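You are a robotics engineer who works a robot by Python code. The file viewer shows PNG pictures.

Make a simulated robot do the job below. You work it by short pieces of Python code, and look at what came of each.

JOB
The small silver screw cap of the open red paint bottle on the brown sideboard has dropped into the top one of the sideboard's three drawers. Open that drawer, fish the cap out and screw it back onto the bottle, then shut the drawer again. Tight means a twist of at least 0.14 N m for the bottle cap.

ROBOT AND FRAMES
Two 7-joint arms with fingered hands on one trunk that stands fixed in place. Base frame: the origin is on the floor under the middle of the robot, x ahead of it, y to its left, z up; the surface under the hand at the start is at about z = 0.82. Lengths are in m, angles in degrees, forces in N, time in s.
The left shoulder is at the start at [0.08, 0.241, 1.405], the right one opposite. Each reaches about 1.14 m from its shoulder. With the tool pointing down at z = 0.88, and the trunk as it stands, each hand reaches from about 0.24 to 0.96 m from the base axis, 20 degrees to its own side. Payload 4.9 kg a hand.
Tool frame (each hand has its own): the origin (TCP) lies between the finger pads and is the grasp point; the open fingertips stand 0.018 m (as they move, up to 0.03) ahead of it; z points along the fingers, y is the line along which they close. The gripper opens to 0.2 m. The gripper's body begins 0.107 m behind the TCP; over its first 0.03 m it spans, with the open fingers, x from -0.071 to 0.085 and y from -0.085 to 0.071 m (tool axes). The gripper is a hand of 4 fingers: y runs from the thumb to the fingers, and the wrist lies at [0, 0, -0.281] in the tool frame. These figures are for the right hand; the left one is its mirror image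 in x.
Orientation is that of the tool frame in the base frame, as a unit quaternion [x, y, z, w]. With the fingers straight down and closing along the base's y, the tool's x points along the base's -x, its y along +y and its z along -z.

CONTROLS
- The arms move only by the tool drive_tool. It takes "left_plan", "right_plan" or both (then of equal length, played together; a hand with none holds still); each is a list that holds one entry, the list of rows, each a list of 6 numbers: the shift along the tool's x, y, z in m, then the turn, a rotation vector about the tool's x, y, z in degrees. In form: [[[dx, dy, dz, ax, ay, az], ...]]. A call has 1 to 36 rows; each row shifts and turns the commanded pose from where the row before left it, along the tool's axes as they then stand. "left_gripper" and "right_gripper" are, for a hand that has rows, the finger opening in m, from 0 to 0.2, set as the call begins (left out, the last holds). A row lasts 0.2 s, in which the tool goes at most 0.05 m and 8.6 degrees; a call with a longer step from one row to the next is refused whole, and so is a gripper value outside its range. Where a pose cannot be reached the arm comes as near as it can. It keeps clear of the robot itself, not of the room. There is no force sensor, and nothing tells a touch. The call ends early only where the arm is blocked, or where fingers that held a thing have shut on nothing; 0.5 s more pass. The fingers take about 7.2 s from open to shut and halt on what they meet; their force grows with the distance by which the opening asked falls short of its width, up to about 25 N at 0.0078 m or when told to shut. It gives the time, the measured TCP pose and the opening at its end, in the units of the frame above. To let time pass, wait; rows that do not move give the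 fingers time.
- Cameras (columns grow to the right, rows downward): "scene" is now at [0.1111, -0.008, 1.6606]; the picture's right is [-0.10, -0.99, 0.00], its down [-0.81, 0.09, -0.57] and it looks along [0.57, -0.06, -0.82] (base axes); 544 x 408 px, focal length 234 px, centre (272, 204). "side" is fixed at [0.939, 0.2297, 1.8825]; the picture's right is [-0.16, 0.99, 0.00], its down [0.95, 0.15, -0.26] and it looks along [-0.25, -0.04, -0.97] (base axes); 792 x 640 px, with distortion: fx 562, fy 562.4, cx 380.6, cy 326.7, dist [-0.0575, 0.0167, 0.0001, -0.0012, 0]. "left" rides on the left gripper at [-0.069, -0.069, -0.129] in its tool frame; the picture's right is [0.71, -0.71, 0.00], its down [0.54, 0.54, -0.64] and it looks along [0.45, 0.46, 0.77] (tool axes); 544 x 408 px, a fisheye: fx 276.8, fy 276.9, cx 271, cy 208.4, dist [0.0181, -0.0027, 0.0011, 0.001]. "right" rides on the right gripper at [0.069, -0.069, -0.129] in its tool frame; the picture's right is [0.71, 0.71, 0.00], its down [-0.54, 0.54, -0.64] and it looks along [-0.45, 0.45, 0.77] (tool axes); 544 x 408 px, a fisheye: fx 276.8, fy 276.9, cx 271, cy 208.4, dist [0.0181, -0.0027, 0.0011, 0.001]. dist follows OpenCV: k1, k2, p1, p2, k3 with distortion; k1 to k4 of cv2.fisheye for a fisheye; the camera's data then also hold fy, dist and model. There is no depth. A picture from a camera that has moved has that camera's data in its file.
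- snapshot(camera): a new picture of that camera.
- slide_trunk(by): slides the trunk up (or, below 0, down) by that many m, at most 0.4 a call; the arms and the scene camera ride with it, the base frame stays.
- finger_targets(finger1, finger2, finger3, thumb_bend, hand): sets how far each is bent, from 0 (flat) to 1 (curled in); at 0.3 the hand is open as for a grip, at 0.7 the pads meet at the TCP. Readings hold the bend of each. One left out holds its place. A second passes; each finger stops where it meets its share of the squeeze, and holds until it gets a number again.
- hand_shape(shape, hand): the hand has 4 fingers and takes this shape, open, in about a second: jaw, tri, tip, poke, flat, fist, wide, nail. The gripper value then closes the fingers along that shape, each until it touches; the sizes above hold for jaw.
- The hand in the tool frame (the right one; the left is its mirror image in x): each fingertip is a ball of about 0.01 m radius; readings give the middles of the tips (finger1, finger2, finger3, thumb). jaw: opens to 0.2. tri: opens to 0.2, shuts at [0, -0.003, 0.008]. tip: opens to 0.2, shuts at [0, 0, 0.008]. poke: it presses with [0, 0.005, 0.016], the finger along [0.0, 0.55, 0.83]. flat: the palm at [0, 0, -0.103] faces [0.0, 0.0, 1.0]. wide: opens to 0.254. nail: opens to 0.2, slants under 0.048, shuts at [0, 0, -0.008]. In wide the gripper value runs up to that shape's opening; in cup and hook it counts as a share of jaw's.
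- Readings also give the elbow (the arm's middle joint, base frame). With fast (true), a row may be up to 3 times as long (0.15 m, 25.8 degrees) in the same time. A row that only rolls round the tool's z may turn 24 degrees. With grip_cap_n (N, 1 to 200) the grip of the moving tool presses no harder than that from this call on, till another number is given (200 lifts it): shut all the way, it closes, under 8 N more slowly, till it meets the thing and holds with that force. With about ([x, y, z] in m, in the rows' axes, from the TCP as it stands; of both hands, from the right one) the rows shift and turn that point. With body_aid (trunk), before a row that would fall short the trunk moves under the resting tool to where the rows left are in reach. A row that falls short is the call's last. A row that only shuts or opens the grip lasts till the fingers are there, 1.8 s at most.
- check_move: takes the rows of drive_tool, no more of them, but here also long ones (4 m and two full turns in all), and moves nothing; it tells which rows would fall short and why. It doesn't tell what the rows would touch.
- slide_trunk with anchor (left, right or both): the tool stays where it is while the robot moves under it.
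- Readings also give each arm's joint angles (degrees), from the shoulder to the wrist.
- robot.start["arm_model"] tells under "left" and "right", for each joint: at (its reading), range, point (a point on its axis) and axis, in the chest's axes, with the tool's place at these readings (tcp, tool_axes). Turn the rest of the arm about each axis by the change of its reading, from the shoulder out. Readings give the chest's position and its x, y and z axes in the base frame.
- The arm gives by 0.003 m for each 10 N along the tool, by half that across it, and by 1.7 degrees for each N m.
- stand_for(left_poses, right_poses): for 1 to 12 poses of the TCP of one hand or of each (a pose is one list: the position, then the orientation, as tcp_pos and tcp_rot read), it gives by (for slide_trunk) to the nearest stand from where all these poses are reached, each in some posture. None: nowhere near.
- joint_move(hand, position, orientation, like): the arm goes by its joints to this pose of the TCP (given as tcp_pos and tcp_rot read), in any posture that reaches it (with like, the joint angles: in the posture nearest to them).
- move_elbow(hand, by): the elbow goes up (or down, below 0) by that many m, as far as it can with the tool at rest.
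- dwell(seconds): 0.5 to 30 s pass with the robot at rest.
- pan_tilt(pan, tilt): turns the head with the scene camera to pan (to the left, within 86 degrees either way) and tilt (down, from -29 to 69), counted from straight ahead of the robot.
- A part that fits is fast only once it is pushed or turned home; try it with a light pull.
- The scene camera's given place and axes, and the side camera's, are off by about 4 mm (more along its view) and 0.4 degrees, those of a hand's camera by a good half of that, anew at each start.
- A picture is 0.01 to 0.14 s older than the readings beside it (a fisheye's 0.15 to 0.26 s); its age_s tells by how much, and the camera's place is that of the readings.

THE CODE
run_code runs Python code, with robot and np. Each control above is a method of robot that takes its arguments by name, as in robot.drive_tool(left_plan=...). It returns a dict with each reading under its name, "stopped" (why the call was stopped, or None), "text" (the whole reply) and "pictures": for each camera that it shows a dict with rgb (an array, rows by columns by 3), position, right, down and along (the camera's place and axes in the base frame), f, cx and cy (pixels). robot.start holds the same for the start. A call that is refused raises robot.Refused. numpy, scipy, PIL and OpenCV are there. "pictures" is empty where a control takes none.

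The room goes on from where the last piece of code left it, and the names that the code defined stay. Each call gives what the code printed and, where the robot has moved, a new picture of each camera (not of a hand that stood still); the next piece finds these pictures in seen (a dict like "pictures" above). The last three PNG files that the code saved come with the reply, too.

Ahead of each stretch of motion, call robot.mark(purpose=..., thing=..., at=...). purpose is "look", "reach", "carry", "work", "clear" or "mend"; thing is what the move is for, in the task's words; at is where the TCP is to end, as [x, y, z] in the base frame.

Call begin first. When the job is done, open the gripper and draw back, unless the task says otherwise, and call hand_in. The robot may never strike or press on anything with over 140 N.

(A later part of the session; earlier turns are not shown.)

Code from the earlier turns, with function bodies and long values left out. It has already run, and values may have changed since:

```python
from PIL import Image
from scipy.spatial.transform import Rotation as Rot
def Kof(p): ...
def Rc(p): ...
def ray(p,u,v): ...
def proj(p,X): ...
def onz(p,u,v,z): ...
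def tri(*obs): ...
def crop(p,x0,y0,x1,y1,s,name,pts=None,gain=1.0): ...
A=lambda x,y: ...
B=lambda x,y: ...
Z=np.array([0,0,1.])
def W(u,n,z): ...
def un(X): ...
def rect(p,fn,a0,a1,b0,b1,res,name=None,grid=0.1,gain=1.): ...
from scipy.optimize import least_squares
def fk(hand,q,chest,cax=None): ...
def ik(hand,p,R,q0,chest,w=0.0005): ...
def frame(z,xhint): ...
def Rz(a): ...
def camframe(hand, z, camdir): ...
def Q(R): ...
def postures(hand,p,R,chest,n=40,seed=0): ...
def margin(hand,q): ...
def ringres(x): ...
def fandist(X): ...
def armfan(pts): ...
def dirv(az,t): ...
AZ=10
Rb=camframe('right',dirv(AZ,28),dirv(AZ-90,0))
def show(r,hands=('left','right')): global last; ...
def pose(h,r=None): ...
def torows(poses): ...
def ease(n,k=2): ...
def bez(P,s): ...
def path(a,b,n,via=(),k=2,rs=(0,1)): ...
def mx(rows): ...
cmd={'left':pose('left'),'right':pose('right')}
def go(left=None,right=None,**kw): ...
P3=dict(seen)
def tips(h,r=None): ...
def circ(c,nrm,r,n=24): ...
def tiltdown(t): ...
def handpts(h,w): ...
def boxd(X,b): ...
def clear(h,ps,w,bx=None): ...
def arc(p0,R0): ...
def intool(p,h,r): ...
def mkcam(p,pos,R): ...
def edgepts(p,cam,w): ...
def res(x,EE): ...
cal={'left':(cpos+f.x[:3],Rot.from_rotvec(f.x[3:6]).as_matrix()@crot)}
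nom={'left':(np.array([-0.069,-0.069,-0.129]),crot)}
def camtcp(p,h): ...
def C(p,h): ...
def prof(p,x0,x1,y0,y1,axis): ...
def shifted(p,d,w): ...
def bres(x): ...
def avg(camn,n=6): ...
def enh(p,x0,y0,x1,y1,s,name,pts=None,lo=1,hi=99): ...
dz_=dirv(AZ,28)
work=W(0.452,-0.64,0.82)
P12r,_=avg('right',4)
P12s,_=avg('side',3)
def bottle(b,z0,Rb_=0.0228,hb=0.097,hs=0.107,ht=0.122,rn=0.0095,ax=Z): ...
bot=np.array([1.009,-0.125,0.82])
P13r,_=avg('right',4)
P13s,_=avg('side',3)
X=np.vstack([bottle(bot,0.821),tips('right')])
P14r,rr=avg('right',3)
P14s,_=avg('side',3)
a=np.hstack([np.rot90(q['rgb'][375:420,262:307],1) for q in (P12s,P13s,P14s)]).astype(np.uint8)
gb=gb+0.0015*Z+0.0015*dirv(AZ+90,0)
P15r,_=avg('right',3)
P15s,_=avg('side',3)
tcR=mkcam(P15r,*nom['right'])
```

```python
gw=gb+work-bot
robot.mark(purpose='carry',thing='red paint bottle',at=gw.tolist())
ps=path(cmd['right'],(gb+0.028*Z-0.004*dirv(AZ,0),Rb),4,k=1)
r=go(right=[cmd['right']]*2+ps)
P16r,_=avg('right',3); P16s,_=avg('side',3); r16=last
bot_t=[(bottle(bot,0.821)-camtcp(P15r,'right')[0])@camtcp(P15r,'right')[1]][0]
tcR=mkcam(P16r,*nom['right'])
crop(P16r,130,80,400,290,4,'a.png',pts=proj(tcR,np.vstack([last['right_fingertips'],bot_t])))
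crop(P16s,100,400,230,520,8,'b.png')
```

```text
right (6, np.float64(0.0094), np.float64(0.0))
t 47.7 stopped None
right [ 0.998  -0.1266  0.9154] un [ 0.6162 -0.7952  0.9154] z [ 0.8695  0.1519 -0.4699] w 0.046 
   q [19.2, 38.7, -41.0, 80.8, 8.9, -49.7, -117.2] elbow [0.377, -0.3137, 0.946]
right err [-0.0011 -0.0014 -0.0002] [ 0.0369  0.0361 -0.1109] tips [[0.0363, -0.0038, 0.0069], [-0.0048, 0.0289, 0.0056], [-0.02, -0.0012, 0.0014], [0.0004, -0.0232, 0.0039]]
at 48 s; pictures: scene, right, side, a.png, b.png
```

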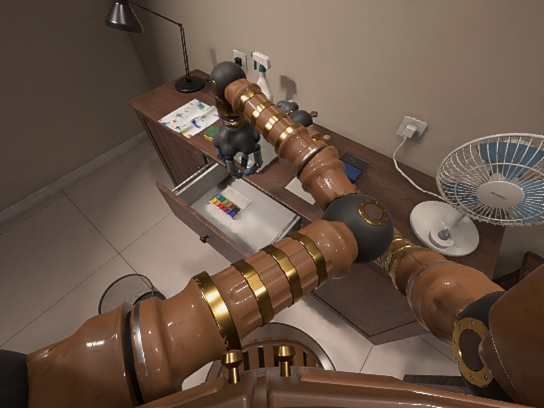

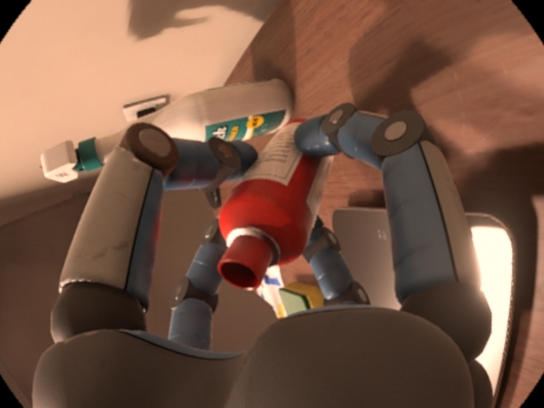

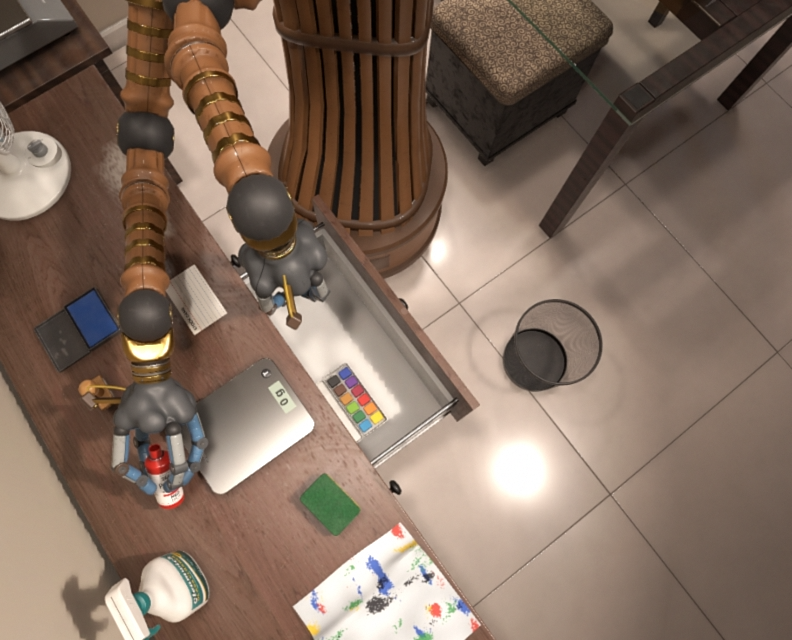

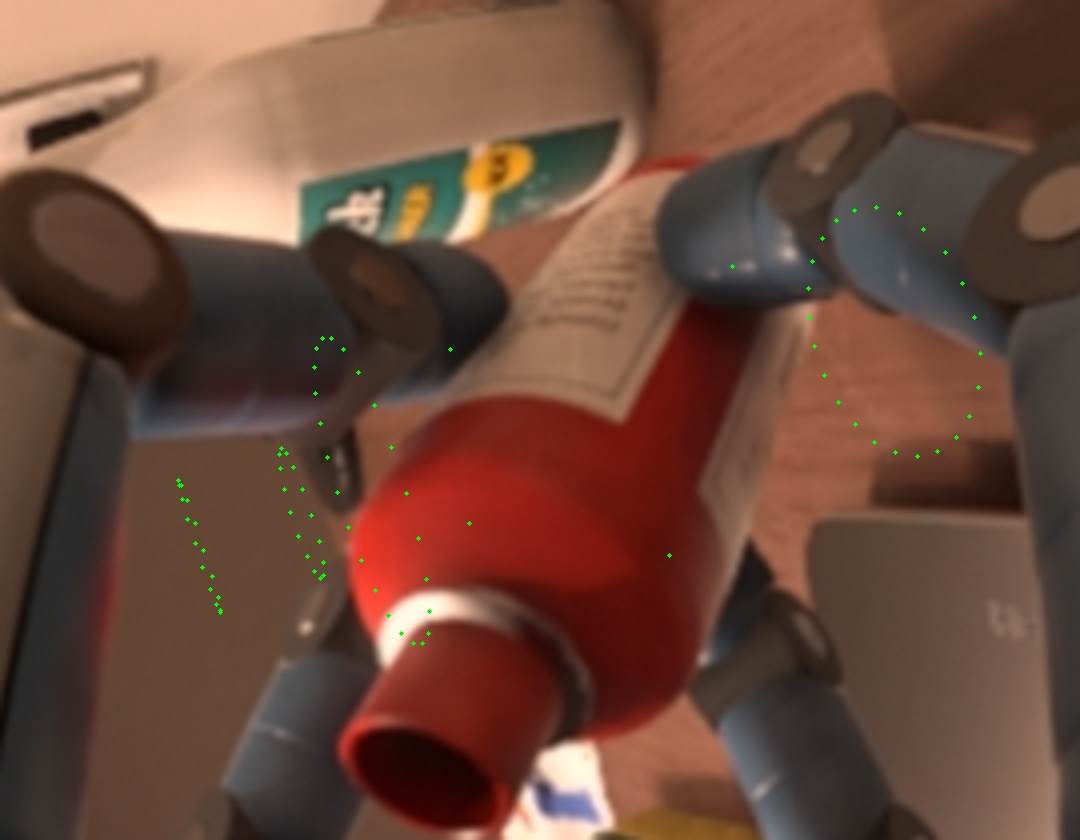

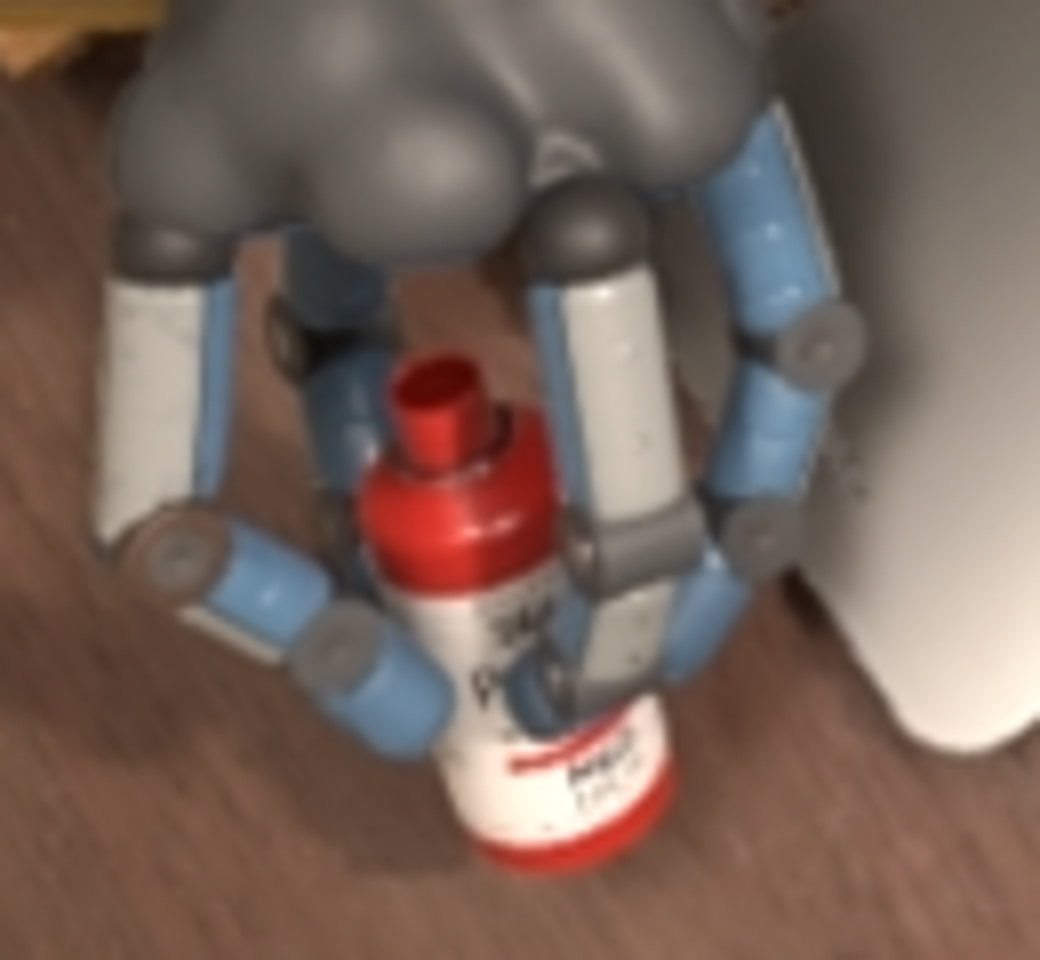

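```python
P17r,_=avg('right',2); P17s,_=avg('side',2)
print('change since',np.abs(P17r['rgb']-P16r['rgb'])[120:290,215:330].mean())
sdoff=np.array([0.0037,-0.003,0])
def SD(p): return mkcam(p,p['position']-sdoff,Rc(p))
tR,RR=camtcp(P17r,'right')
cr=lambda x,y:(129.5+x/4,79.5+y/4); cs_=lambda x,y:(99.5+x/8,399.5+y/8)
def linedist(o,d,c,a):
    n_=np.cross(d,a); return abs((c-o)@n_)/np.linalg.norm(n_)
def fitbottle(x0,mouths,edges,Rbody=0.0228):
    def f(x):
        m=x[:3]; a=np.array([x[3],x[4],1.]); a/=np.linalg.norm(a); r=[]
        for p,uv in mouths:
            o,d=ray(p,*uv); r+=list(np.cross(m-o,d))
        for p,uv in edges: r.append(linedist(*ray(p,*uv),m,a)-Rbody)
        return np.array(r)
    s=least_squares(f,x0); a=np.array([s.x[3],s.x[4],1.]); return s.x[:3],a/np.linalg.norm(a),s.fun
m,a,e=fitbottle([0.96,-0.13,0.95,-1,0],[(P16r,cr(425,775)),(SD(P16s),cs_(437,383))],
  [(P16r,cr(*q)) for q in ((430,425),(590,215),(805,330),(730,590))]+[(SD(P16s),cs_(*q)) for q in ((375,570),(460,810),(672,750))])
print(m,a,e,'tilt',np.degrees(np.arccos(a[2])),'in tool',RR.T@(m-tR),RR.T@a)
def bottle2(m,a): 
    b=m-0.122*a; return np.vstack([circ(b,a,0.0228),circ(b+0.096*a,a,0.0228),circ(b+0.106*a,a,0.0095,16),circ(m,a,0.0095,16)])
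crop(P17r,130,80,400,300,4,'a.png',pts=proj(P17r,bottle2(m,a)))
crop(P17s,100,400,230,520,8,'b.png',pts=proj(SD(P17s),bottle2(m,a)))
```

```text
change since 7.716297243535096
[ 0.9523 -0.1379  0.9578] [-0.6862 -0.1557  0.7105] [ 0.0002 -0.0005 -0.0021  0.0003  0.0014 -0.0006  0.      0.0003  0.0001 -0.0001 -0.0011 -0.0007 -0.0008] tilt 44.72039226470445 in tool [-0.0069 -0.0122 -0.0616] [-0.1862 -0.2384 -0.9531]
at 52 s; pictures: a.png, b.png
```

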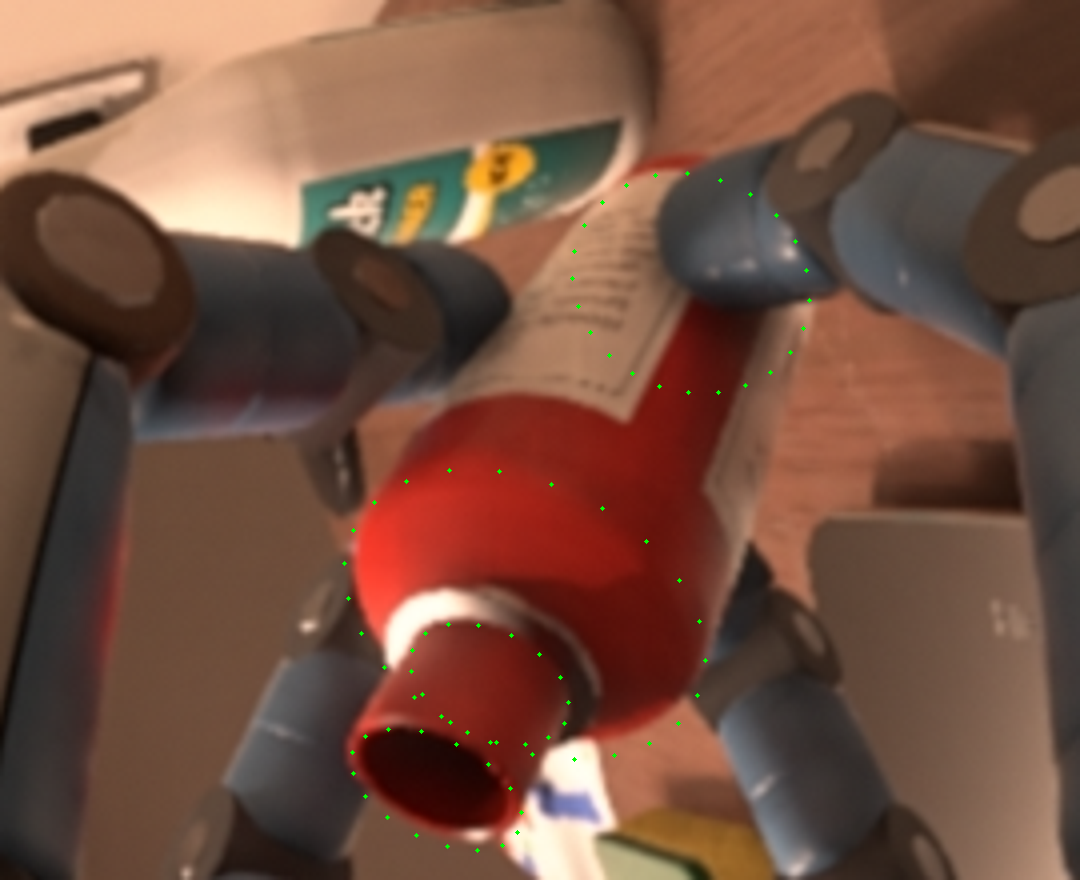

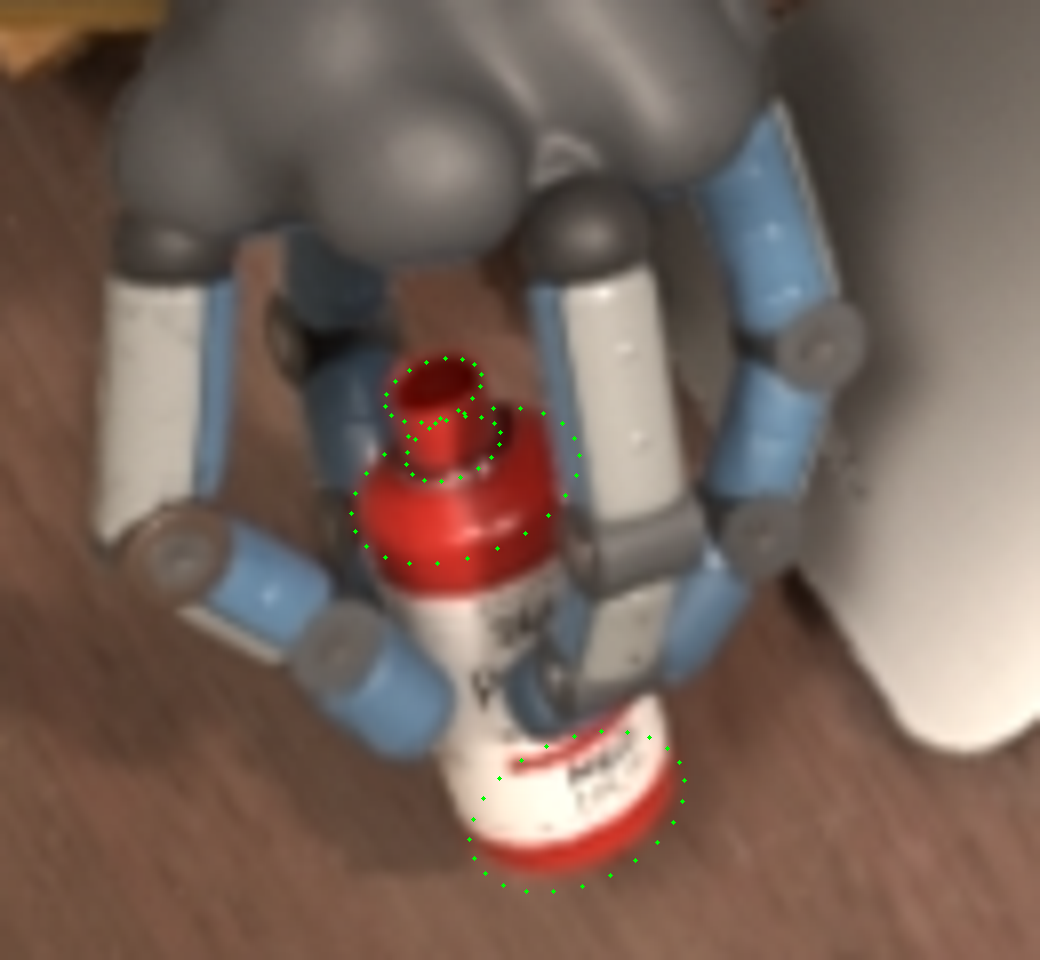

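```python
m_t,a_t=RR.T@(m-tR),RR.T@a
def align(a,b):
    v=np.cross(a,b); s=np.linalg.norm(v); return Rot.from_rotvec(v/s*np.arctan2(s,a@b)).as_matrix()
Ru=align(Rb@a_t,Z)@Rb
work=W(0.45,-0.665,0.82)
foot_t=m_t-0.122*a_t
tg=work+0.025*Z-Ru@foot_t
ps=path(cmd['right'],(tg,Ru),14,via=[cmd['right'][0]+[-0.07,-0.01,0.03],tg+[0.05,0,0.03]],k=1,rs=(0,0.62))
print(tg,Ru[:,2],mx(torows(ps)))
print([round(min((bottle2(p+R@m_t,R@a_t))[:,2]),3) for p,R in ps])
ck=robot.check_move(right_plan=[torows(ps)])['text']; print(ck)
if ck.startswith('every'):
    robot.mark(purpose='mend',thing='red paint bottle',at=tg.tolist())
    r=go(right=ps)
    P18r,_=avg('right',2); P18s,_=avg('side',2); r18=last
    tR,RR=camtcp(P18r,'right'); X=bottle2(tR+RR@m_t,RR@a_t)
    crop(P18r,130,80,400,300,4,'a.png',pts=proj(P18r,X))
```

```text
[ 0.7936 -0.1496  0.904 ] [ 0.3017  0.0221 -0.9531] (14, np.float64(0.0177), np.float64(5.53))
[np.float64(0.854), np.float64(0.856), np.float64(0.86), np.float64(0.863), np.float64(0.866), np.float64(0.868), np.float64(0.869), np.float64(0.87), np.float64(0.87), np.float64(0.869), np.float64(0.865), np.float64(0.86), np.float64(0.855), np.float64(0.848), np.float64(0.845)]
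every row is in reach
right fingertips at the last pose, as now bent (base frame): [[0.779, -0.181, 0.892], [0.774, -0.129, 0.892], [0.804, -0.133, 0.906], [0.813, -0.162, 0.905]]
right (14, np.float64(0.0177), np.float64(5.53))
t 59.5 stopped None
right [ 0.7925 -0.1496  0.9035] un [ 0.4546 -0.6662  0.9035] z [ 0.3063  0.0127 -0.9519] w 0.0445 
   q [21.4, 42.6, -42.9, 96.4, 24.2, -109.3, -116.2] elbow [0.3939, -0.333, 0.9673]
right err [-0.0011 -0.     -0.0005] [-0.4437 -0.268  -0.3839] tips [[0.0363, -0.0038, 0.0069], [-0.0048, 0.0289, 0.0056], [-0.02, -0.0012, 0.0014], [0.0007, -0.023, 0.005]]
at 60 s; pictures: scene, right, side, a.png
```

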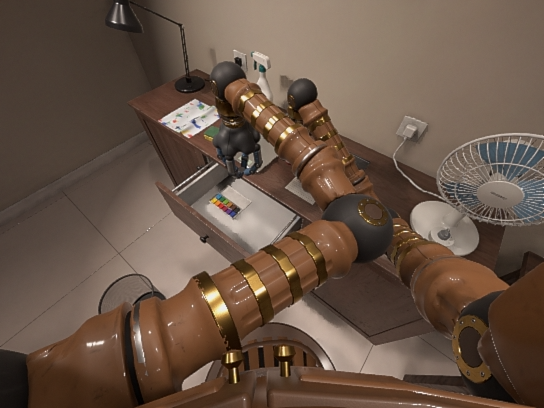

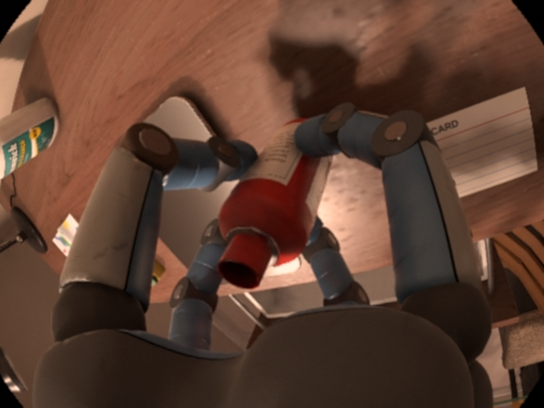

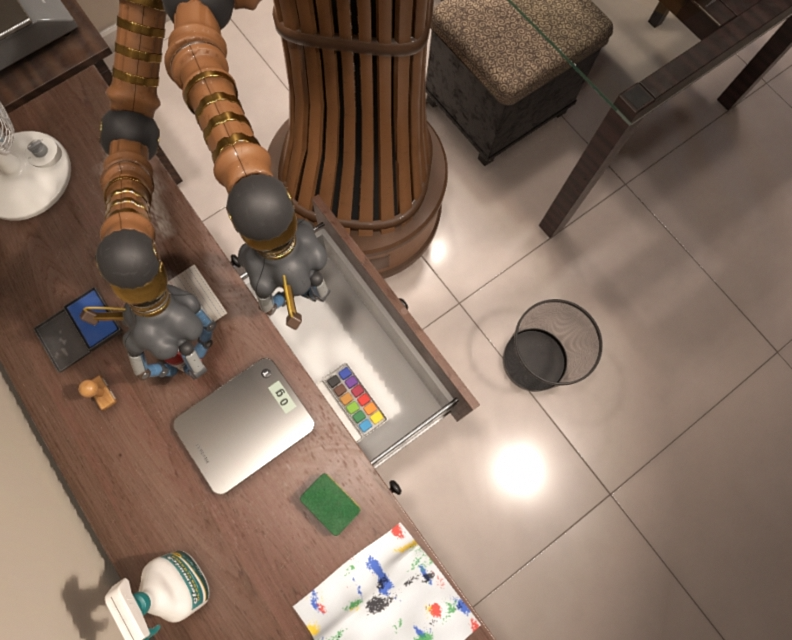

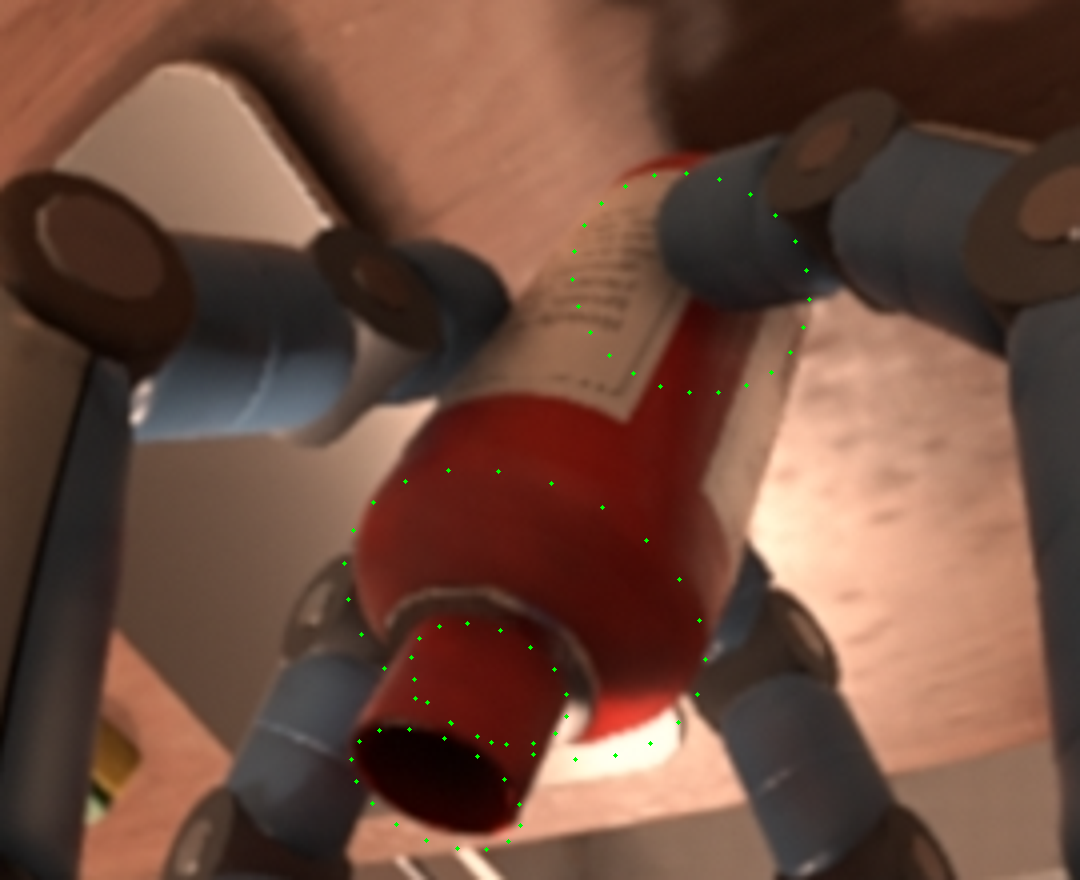

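```python
P18l,_=avg('left',4); a18=C(P18l,'left')
enh(P18l,0,0,544,408,2,'a.png',pts=proj(a18,X))
crop(P3['left'],40,100,500,380,3,'b.png',gain=1.8)
crop(P12r,30,80,500,380,3,'c.png',gain=1.3)
```

```text
at 64 s; pictures: a.png, b.png, c.png
```

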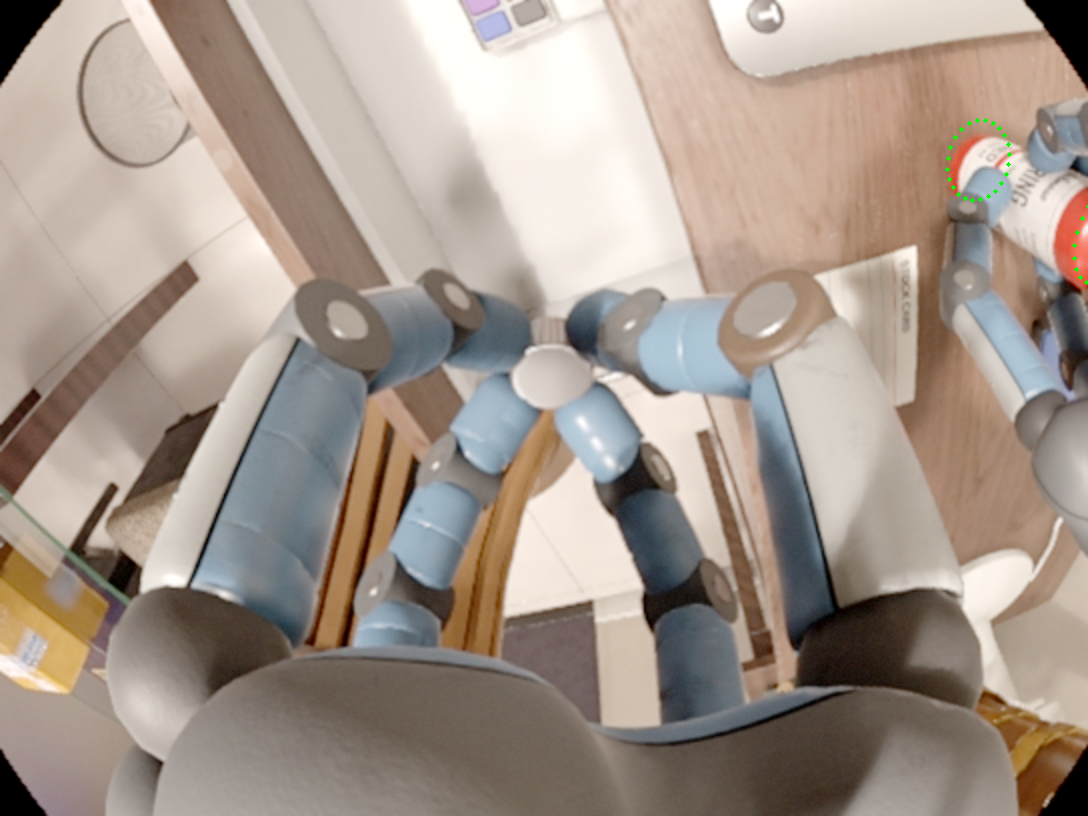

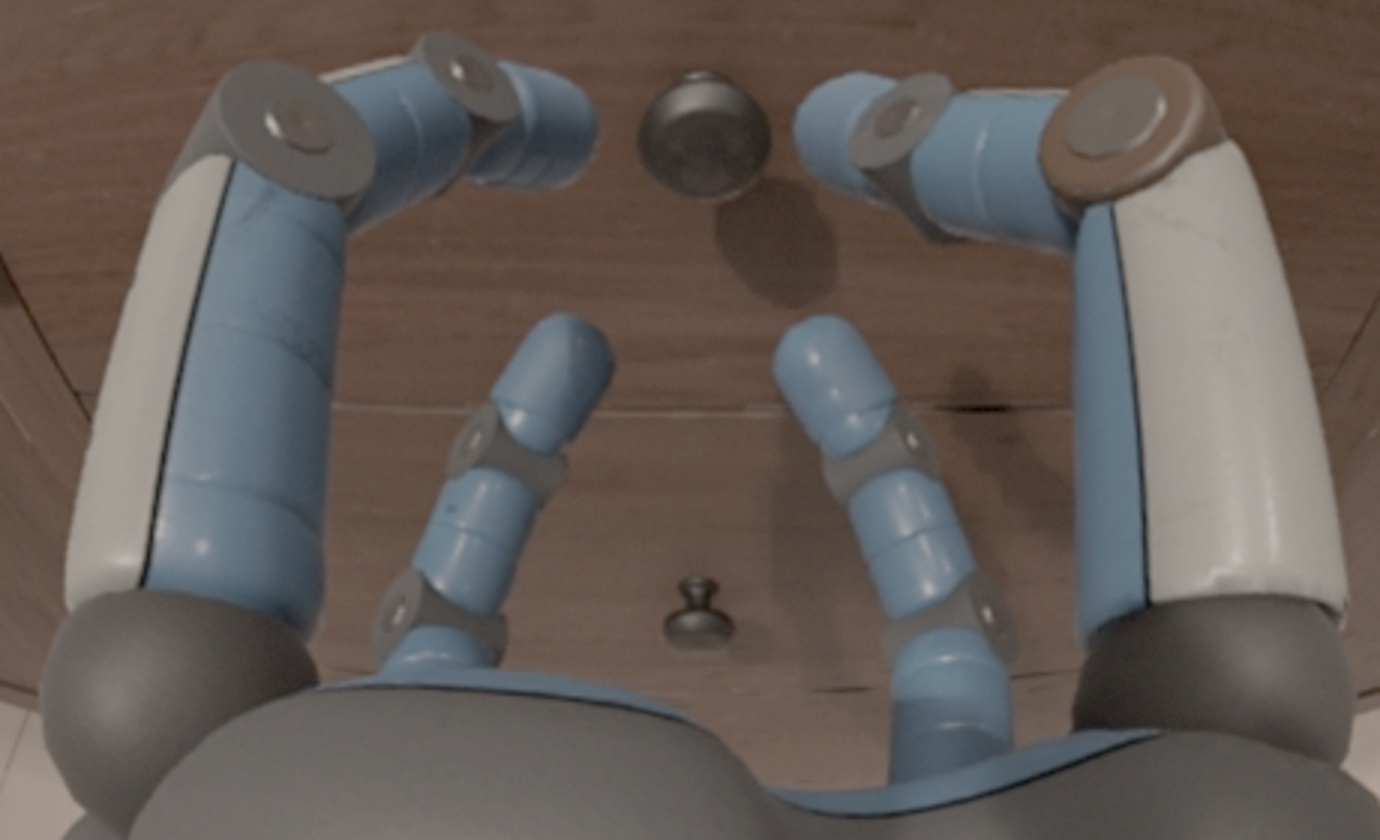

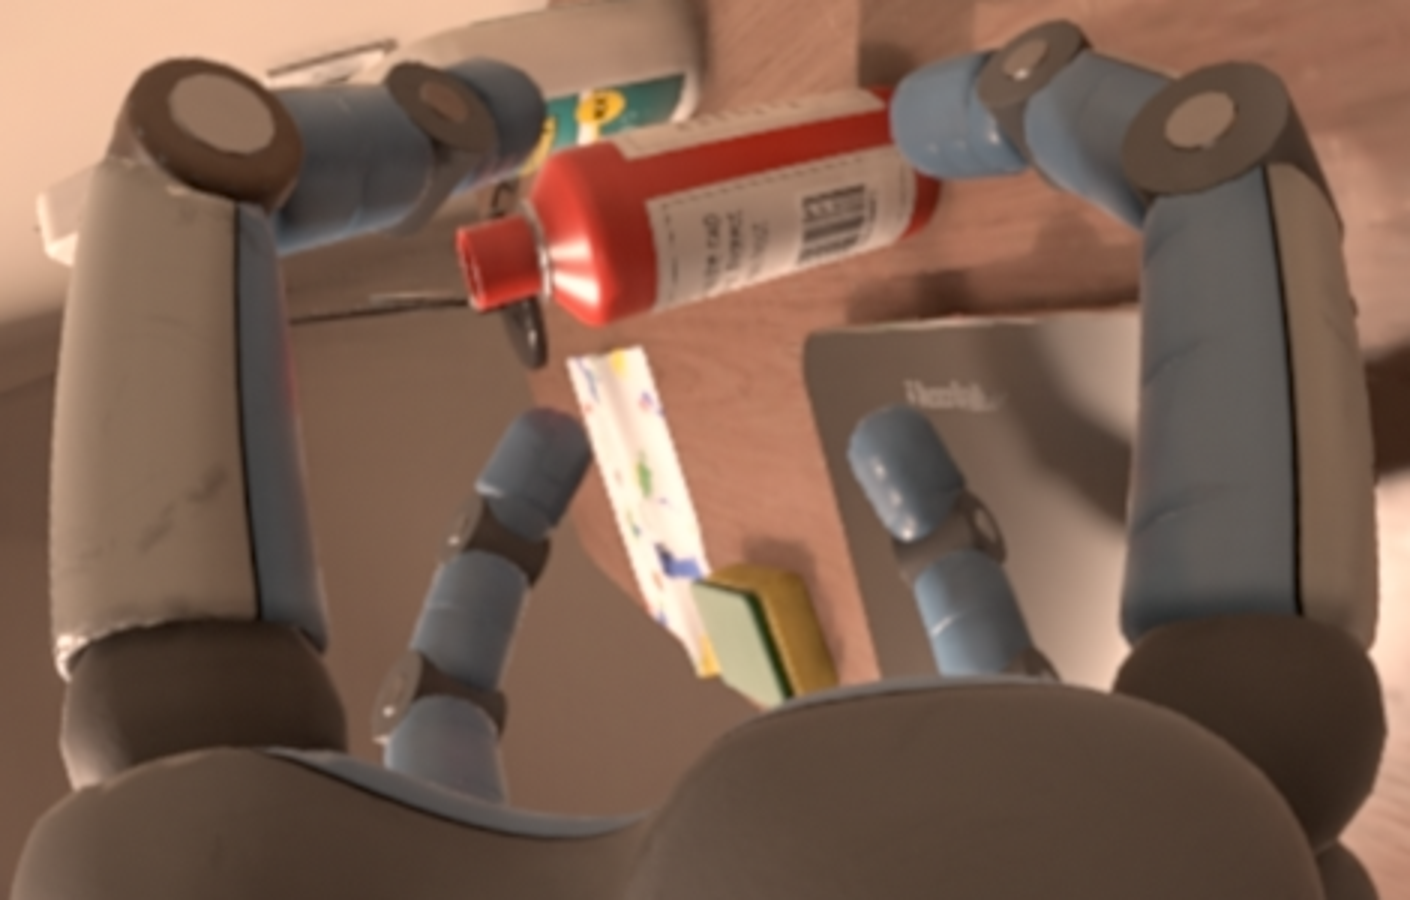

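```python
def joint(h,p,near,far,far2=None):
    cam=mkcam(p,*cal[h]); sx=-1 if h=='left' else 1
    def f(x):
        rho,hh,z=x; r=list(proj(cam,[sx*rho,-hh,z])[0]-near)+list(proj(cam,[sx*hh,rho,z])[0]-far) if far is not None else list(proj(cam,[sx*rho,-hh,z])[0]-near)
        if far2 is not None: r+=list(proj(cam,[-sx*rho,-hh,z])[0]-far2)
        return r
    s=least_squares(f,[0.06,0.012,-0.03]); return s.x,s.fun.round(1)
b_=lambda x,y:np.array([39.5+x/3,99.5+y/3]); c_=lambda x,y:np.array([29.5+x/3,79.5+y/3]); a_=lambda x,y:np.array([x/2-.5,y/2-.5])
print('w.06 PIP',joint('left',P3['left'],b_(298,126),b_(398,610),b_(990,614)))
print('w.06 DIP',joint('left',P3['left'],b_(469,72),b_(472,438),b_(915,441)))
print('w.096 PIP',joint('right',P12r,c_(1203,122),None,c_(394,694)))
print('w.096 DIP',joint('right',P12r,c_(1030,60),c_(984,520),c_(462,523)))
print('cap PIP',joint('left',P18l,a_(345,322),None,a_(718,590)))
print('cap DIP',joint('left',P18l,a_(455,296),None,a_(660,468)))
print('thumb',[ (lambda o,d:o+d*(-0.0125-o[0])/d[0])(*ray(mkcam(P18l,*cal['left']),*q)) for q in (a_(772,316),a_(631,319),b_(1120,124),b_(900,119))])
enh(P18l,235,140,320,225,12,'a.png')
```

```text
w.06 PIP (array([ 0.0726,  0.0093, -0.0476]), array([ 0.5, -0.7,  0.7,  1. , -0.1,  0.2]))
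w.06 DIP (array([ 0.0583,  0.0088, -0.0093]), array([ 0.2, -0.3,  0.9,  0.4,  0.5, -0. ]))
w.096 PIP (array([ 0.0865,  0.0115, -0.0495]), array([-0. , -0.1,  0.1,  0.1]))
w.096 DIP (array([ 0.077 ,  0.0096, -0.0055]), array([-0.5, -0.6,  0.1,  0.9,  0.9,  0. ]))
cap PIP (array([ 0.0592,  0.0098, -0.0461]), array([-0.1,  0.1,  0.1, -0.1]))
cap DIP (array([ 0.0398,  0.0096, -0.0108]), array([-0.2,  0.2,  0.2, -0.3]))
thumb [array([-0.0125, -0.0639, -0.0523]), array([-0.0125, -0.0386, -0.0233]), array([-0.0125, -0.0744, -0.0538]), array([-0.0125, -0.0523, -0.0228])]
at 64 s; pictures: a.png
```

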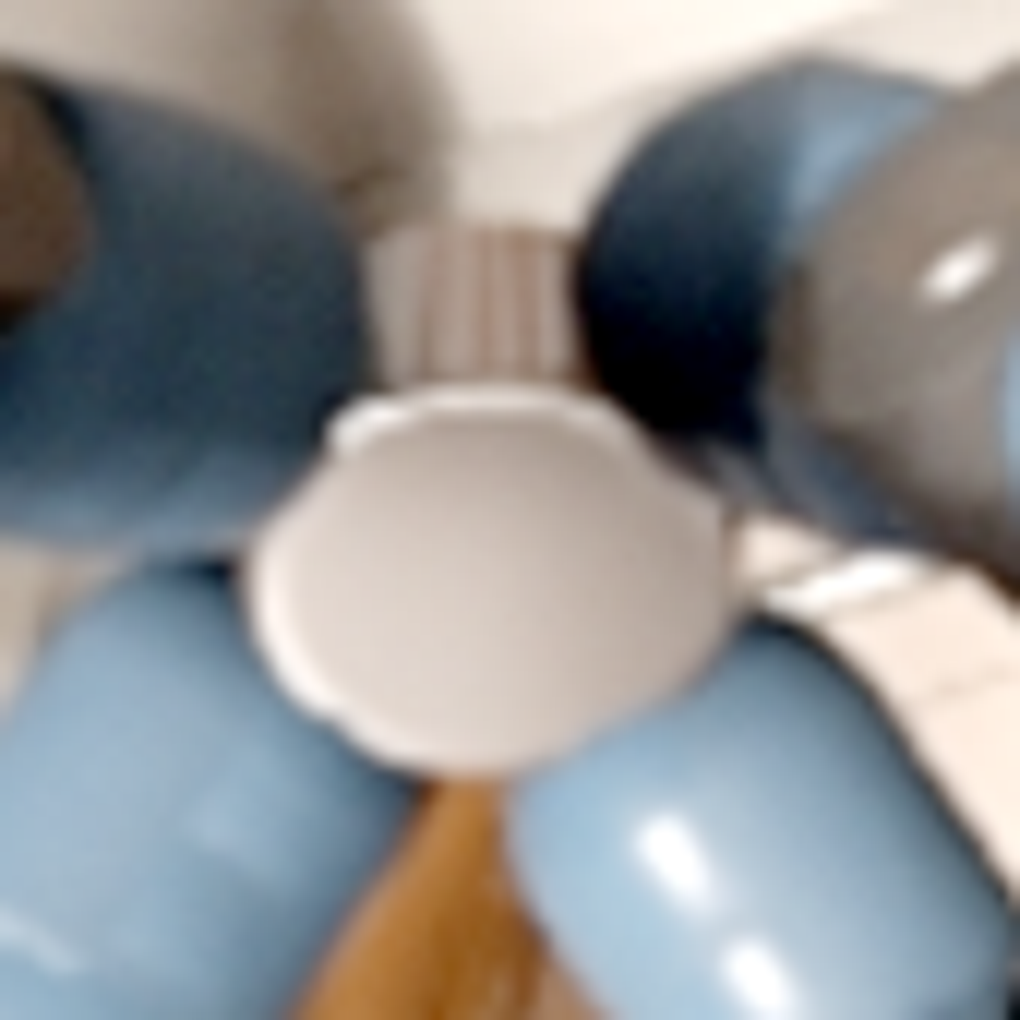

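```python
P19r,_=avg('right',4); P19l,_=avg('left',4); a19=C(P19l,'left')
enh(P19l,464,50,544,160,10,'a.png')
enh(P19r,205,105,345,300,6,'b.png')
crop(P15r,160,130,380,240,6,'c.png',gain=1.3)
```

```text
at 68 s; pictures: a.png, b.png, c.png
```

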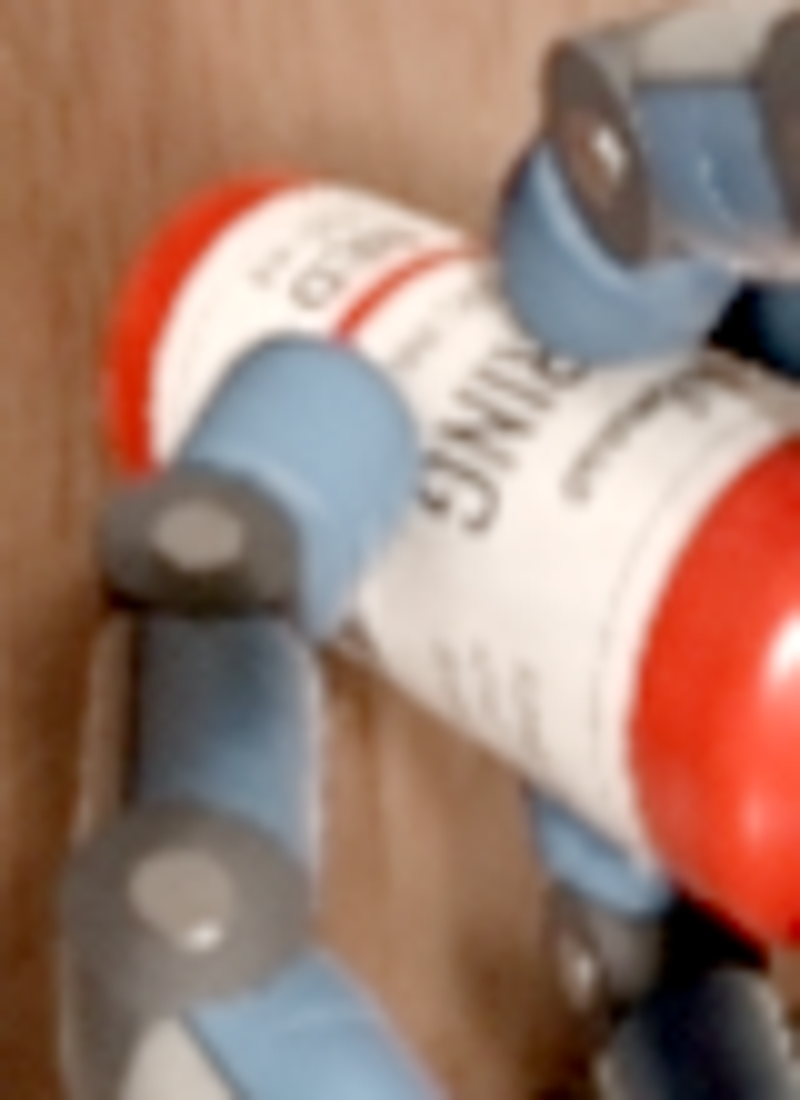

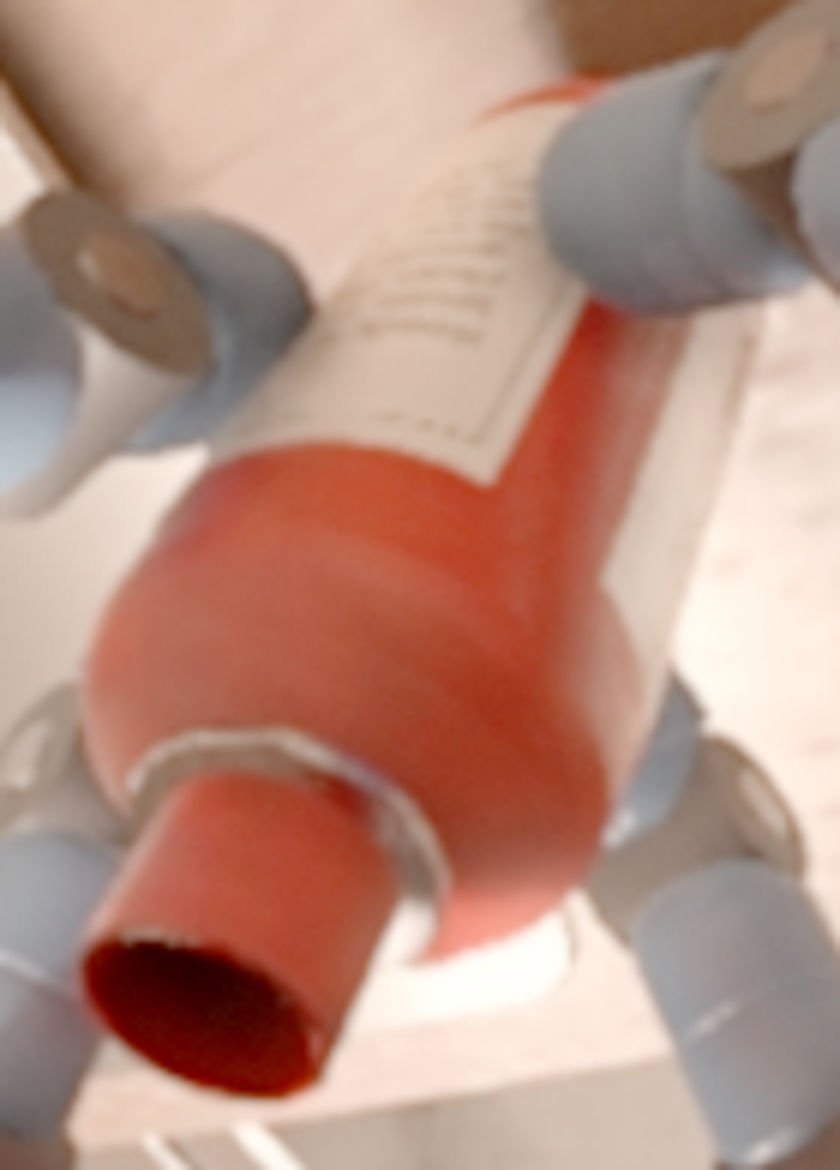

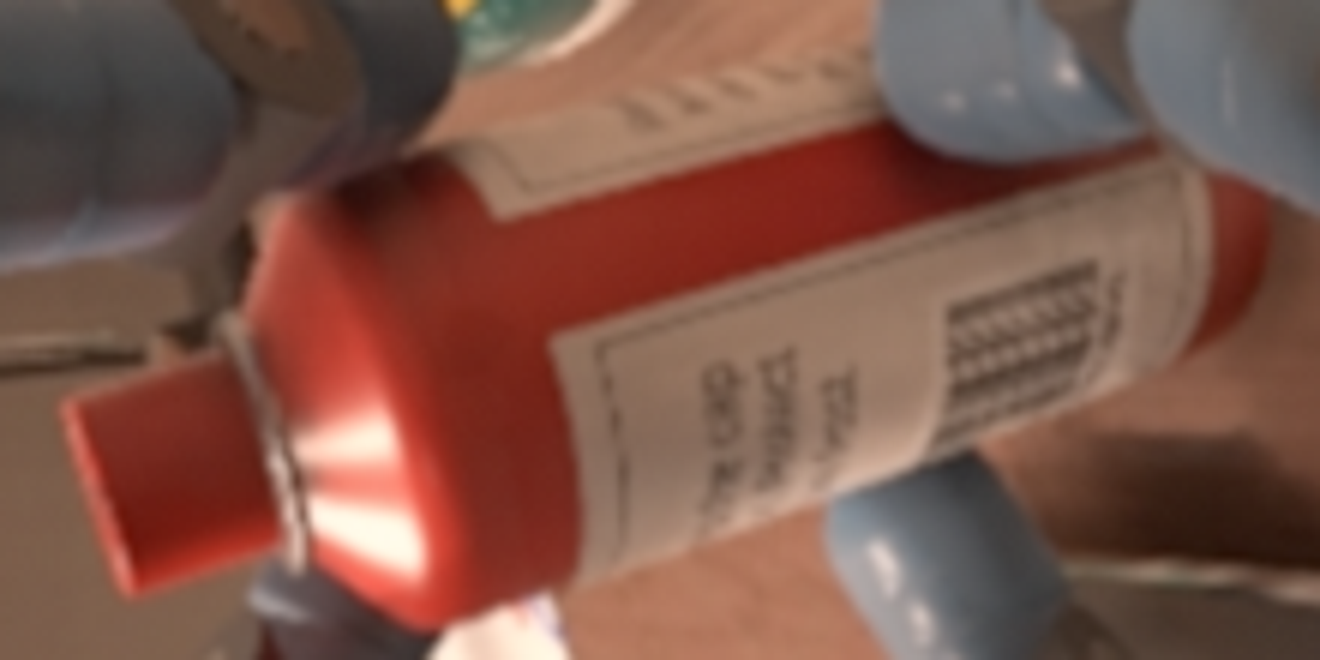

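```python
def circdist(o,d,c,a,r):
    P=circ(c,a,r,720)-o; return np.linalg.norm(np.cross(P,d),axis=1).min()
def cylhit(p,uv,c,a,R):
    o,d=ray(p,*uv); oo=(o-c)-((o-c)@a)*a; dd=d-(d@a)*a
    A_,B_,C_=dd@dd,2*oo@dd,oo@oo-R*R; s=(-B_-np.sqrt(max(B_*B_-4*A_*C_,0)))/(2*A_); return o+s*d
q=lambda x,y:(159.5+x/6,129.5+y/6)
f=least_squares(lambda x:[linedist(*ray(P15r,*q(*e)),np.r_[x,0],Z)-0.0228 for e in ((445,143),(860,42),(580,588),(1170,366))],[1.01,-0.125]); print(f.x,f.fun)
c15=np.r_[f.x,0]
for nm,e,R_ in (('label top',(550,340),.0228),('label top',(500,218),.0228),('label top',(583,500),.0228),('label bot',(1213,230),.0228),('foot',(1270,230),.022),('mouth',(88,495),.0093),('ring top',(262,445),.0093),('shoulder',(440,440),.0228)):
    print(nm,cylhit(P15r,q(*e),c15,Z,R_))
print('neck r',[linedist(*ray(P15r,*q(*e)),c15,Z) for e in ((140,375),(210,570))],'ring r',[linedist(*ray(P15r,*q(*e)),c15,Z) for e in ((225,312),(300,572))])
print('label corner azimuth',np.degrees(np.arctan2(*(cylhit(P15r,q(500,218),c15,Z,.0228)-c15)[1::-1])))
```

```text
[ 1.0129 -0.125 ] [-0.0001  0.0001  0.0003 -0.0004]
label top [ 0.9983 -0.1425  0.9047]
label top [ 1.0093 -0.1475  0.9046]
label top [ 0.9906 -0.1297  0.9047]
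label bot [ 0.9929 -0.136   0.8296]
foot [ 0.9926 -0.1334  0.8198]
mouth [ 1.0068 -0.132   0.9452]
ring top [ 1.0064 -0.1317  0.929 ]
shoulder [ 0.9946 -0.1387  0.9165]
neck r [np.float64(0.009376334390539118), np.float64(0.010004946085730581)] ring r [np.float64(0.012724220088242602), np.float64(0.012875086077988925)]
label corner azimuth -98.97496096429731
at 68 s; pictures: none, as the robot has not moved
```

```python
def bottle3(b,a): return np.vstack([circ(b+0.009*a,a,0.0228),circ(b+0.084*a,a,0.0228),circ(b+0.1085*a,a,0.0097,16),circ(b+0.1245*a,a,0.0097,16)])
def fitb(x0,edges,circs,shiftcams=()):
    def f(x):
        b=x[:3]; a=np.array([x[3],x[4],1.]); a/=np.linalg.norm(a); r=[]
        def rr(p,uv):
            o,d=ray(p,*uv)
            for i,s in enumerate(shiftcams):
                if s is p: o=o+x[5+3*i:8+3*i]
            return o,d
        for p,uv,R_ in edges: r.append(linedist(*rr(p,uv),b,a)-R_)
        for p,uv,h,R_ in circs: r.append(circdist(*rr(p,uv),b+h*a,a,R_))
        return np.r_[np.array(r)/0.0003,x[5:]/0.002]
    s=least_squares(f,np.r_[x0,np.zeros(3*len(shiftcams))],diff_step=None,x_scale=0.01); a=np.array([s.x[3],s.x[4],1.]); return s.x[:3],a/np.linalg.norm(a),s
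l_=lambda x,y:(463.5+x/10,49.5+y/10); r_=lambda x,y:(204.5+x/6,104.5+y/6)
edges=[(a19,l_(*e),.0228) for e in ((410,212),(780,385),(400,688),(620,850))]+[(P19r,r_(*e),.0228) for e in ((205,468),(315,312),(470,125),(765,320),(675,660))]+[(P19r,r_(*e),.0097) for e in ((125,865),(365,970))]
circs=[(a19,l_(*e),0.009,.0228) for e in ((290,192),(200,270),(155,400))]+[(a19,l_(*e),0.084,.0228) for e in ((780,447),(670,570),(632,740))]+[(P19r,r_(*e),0.084,.0228) for e in ((240,455),(350,442),(485,488),(600,585))]+[(P19r,r_(*e),0.1245,.0097) for e in ((82,970),(260,1096),(165,1068),(325,1060))]+[(P19r,r_(550,98),0.009,.0228)]
b,a,s=fitb([0.79,-0.152,0.845,0,0],edges,circs,(a19,)); print(b,a,s.x[5:],s.fun.round(1))
tR,RR=camtcp(P19r,'right'); foot_t,a_t=RR.T@(b-tR),RR.T@a; print(foot_t,a_t,tR-cmd['right'][0],Rot.from_matrix(RR@cmd['right'][1].T).as_rotvec(degrees=True))
lcz=cylhit(P19r,r_(485,488),b,a,.0228)-b-0.084*a; print('label corner az',np.degrees(np.arctan2(lcz[1],lcz[0])))
```

```text
[ 0.7878 -0.1573  0.8421] [0.0076 0.0405 0.9992] [ 0.0049  0.0025 -0.0056] [ 0.7 -1.8 -1.3  1.2 -1.   1.3 -1.3 -0.6  3.7  1.3 -1.5  1.8  0.1  0.2  1.4  0.3  1.   0.5  1.3  2.5  1.3  1.2  1.4  1.3  0.9  2.4  2.4  1.3 -2.8]
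[0.0194 0.0167 0.0592] [-0.2207 -0.228  -0.9483] [-0.0005 -0.002   0.0021] [-0.3454 -0.2265 -0.3249]
label corner az -101.81417219095218
at 68 s; pictures: none, as the robot has not moved
```

```python
work=W(0.448,-0.65,0.82)
a_use=Ru@a_t*0.7+Z*0.3; Ru2=align(a_use/np.linalg.norm(a_use),Z)@Ru
foot_now=cmd['right'][0]+Ru@foot_t; print(foot_now)
tg=np.r_[work[:2],foot_now[2]-0.0225]-Ru2@foot_t
robot.mark(purpose='carry',thing='red paint bottle',at=tg.tolist())
r=go(right=path(cmd['right'],(tg,Ru2),6,via=[tg+0.018*Z],rs=(0,0.6)))
Pa,_=avg('left',2)
robot.mark(purpose='mend',thing='red paint bottle',at=tg.tolist())
r=go(right=[cmd['right']]*2,right_gripper=0.10)
P20r,_=avg('right',2); P20l,_=avg('left',2)
enh(Pa,434,40,544,170,7,'a.png'); enh(P20l,434,40,544,170,7,'b.png',pts=proj(C(P20l,'left'),bottle3(work,Z)))
crop(P20r,130,80,400,300,4,'c.png',pts=proj(P20r,bottle3(work,Z)))
```

```text
[ 0.7881 -0.155   0.84  ]
right (6, np.float64(0.0071), np.float64(0.61))
t 69.9 stopped None
right [ 0.7814 -0.1395  0.8816] un [ 0.4539 -0.6512  0.8816] z [ 0.3152  0.037  -0.9483] w 0.0445 
   q [22.0, 39.5, -43.7, 98.0, 23.2, -107.4, -115.8] elbow [0.376, -0.3321, 0.9494]
right err [-0.0001 -0.0005 -0.0001] [-0.3625 -0.3409 -0.3739] tips [[0.0363, -0.0038, 0.0069], [-0.0048, 0.0289, 0.0056], [-0.02, -0.0012, 0.0014], [0.0007, -0.023, 0.005]]
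right (1, np.float64(0.0), np.float64(0.0))
t 71.4 stopped None
right [ 0.7815 -0.1393  0.8816] un [ 0.4541 -0.6511  0.8816] z [ 0.3152  0.037  -0.9483] w 0.1006 
   q [22.0, 39.5, -43.7, 98.0, 23.2, -107.3, -115.8] elbow [0.376, -0.3321, 0.9494]
right err [ 0.     -0.0003 -0.0001] [-0.3625 -0.3409 -0.3739] tips [[0.0598, 0.0, 0.0078], [0.0002, 0.0598, 0.0081], [-0.0596, 0.0007, 0.0087], [-0.0003, -0.059, 0.009]]
at 72 s; pictures: scene, right, side, a.png, b.png, c.png
```

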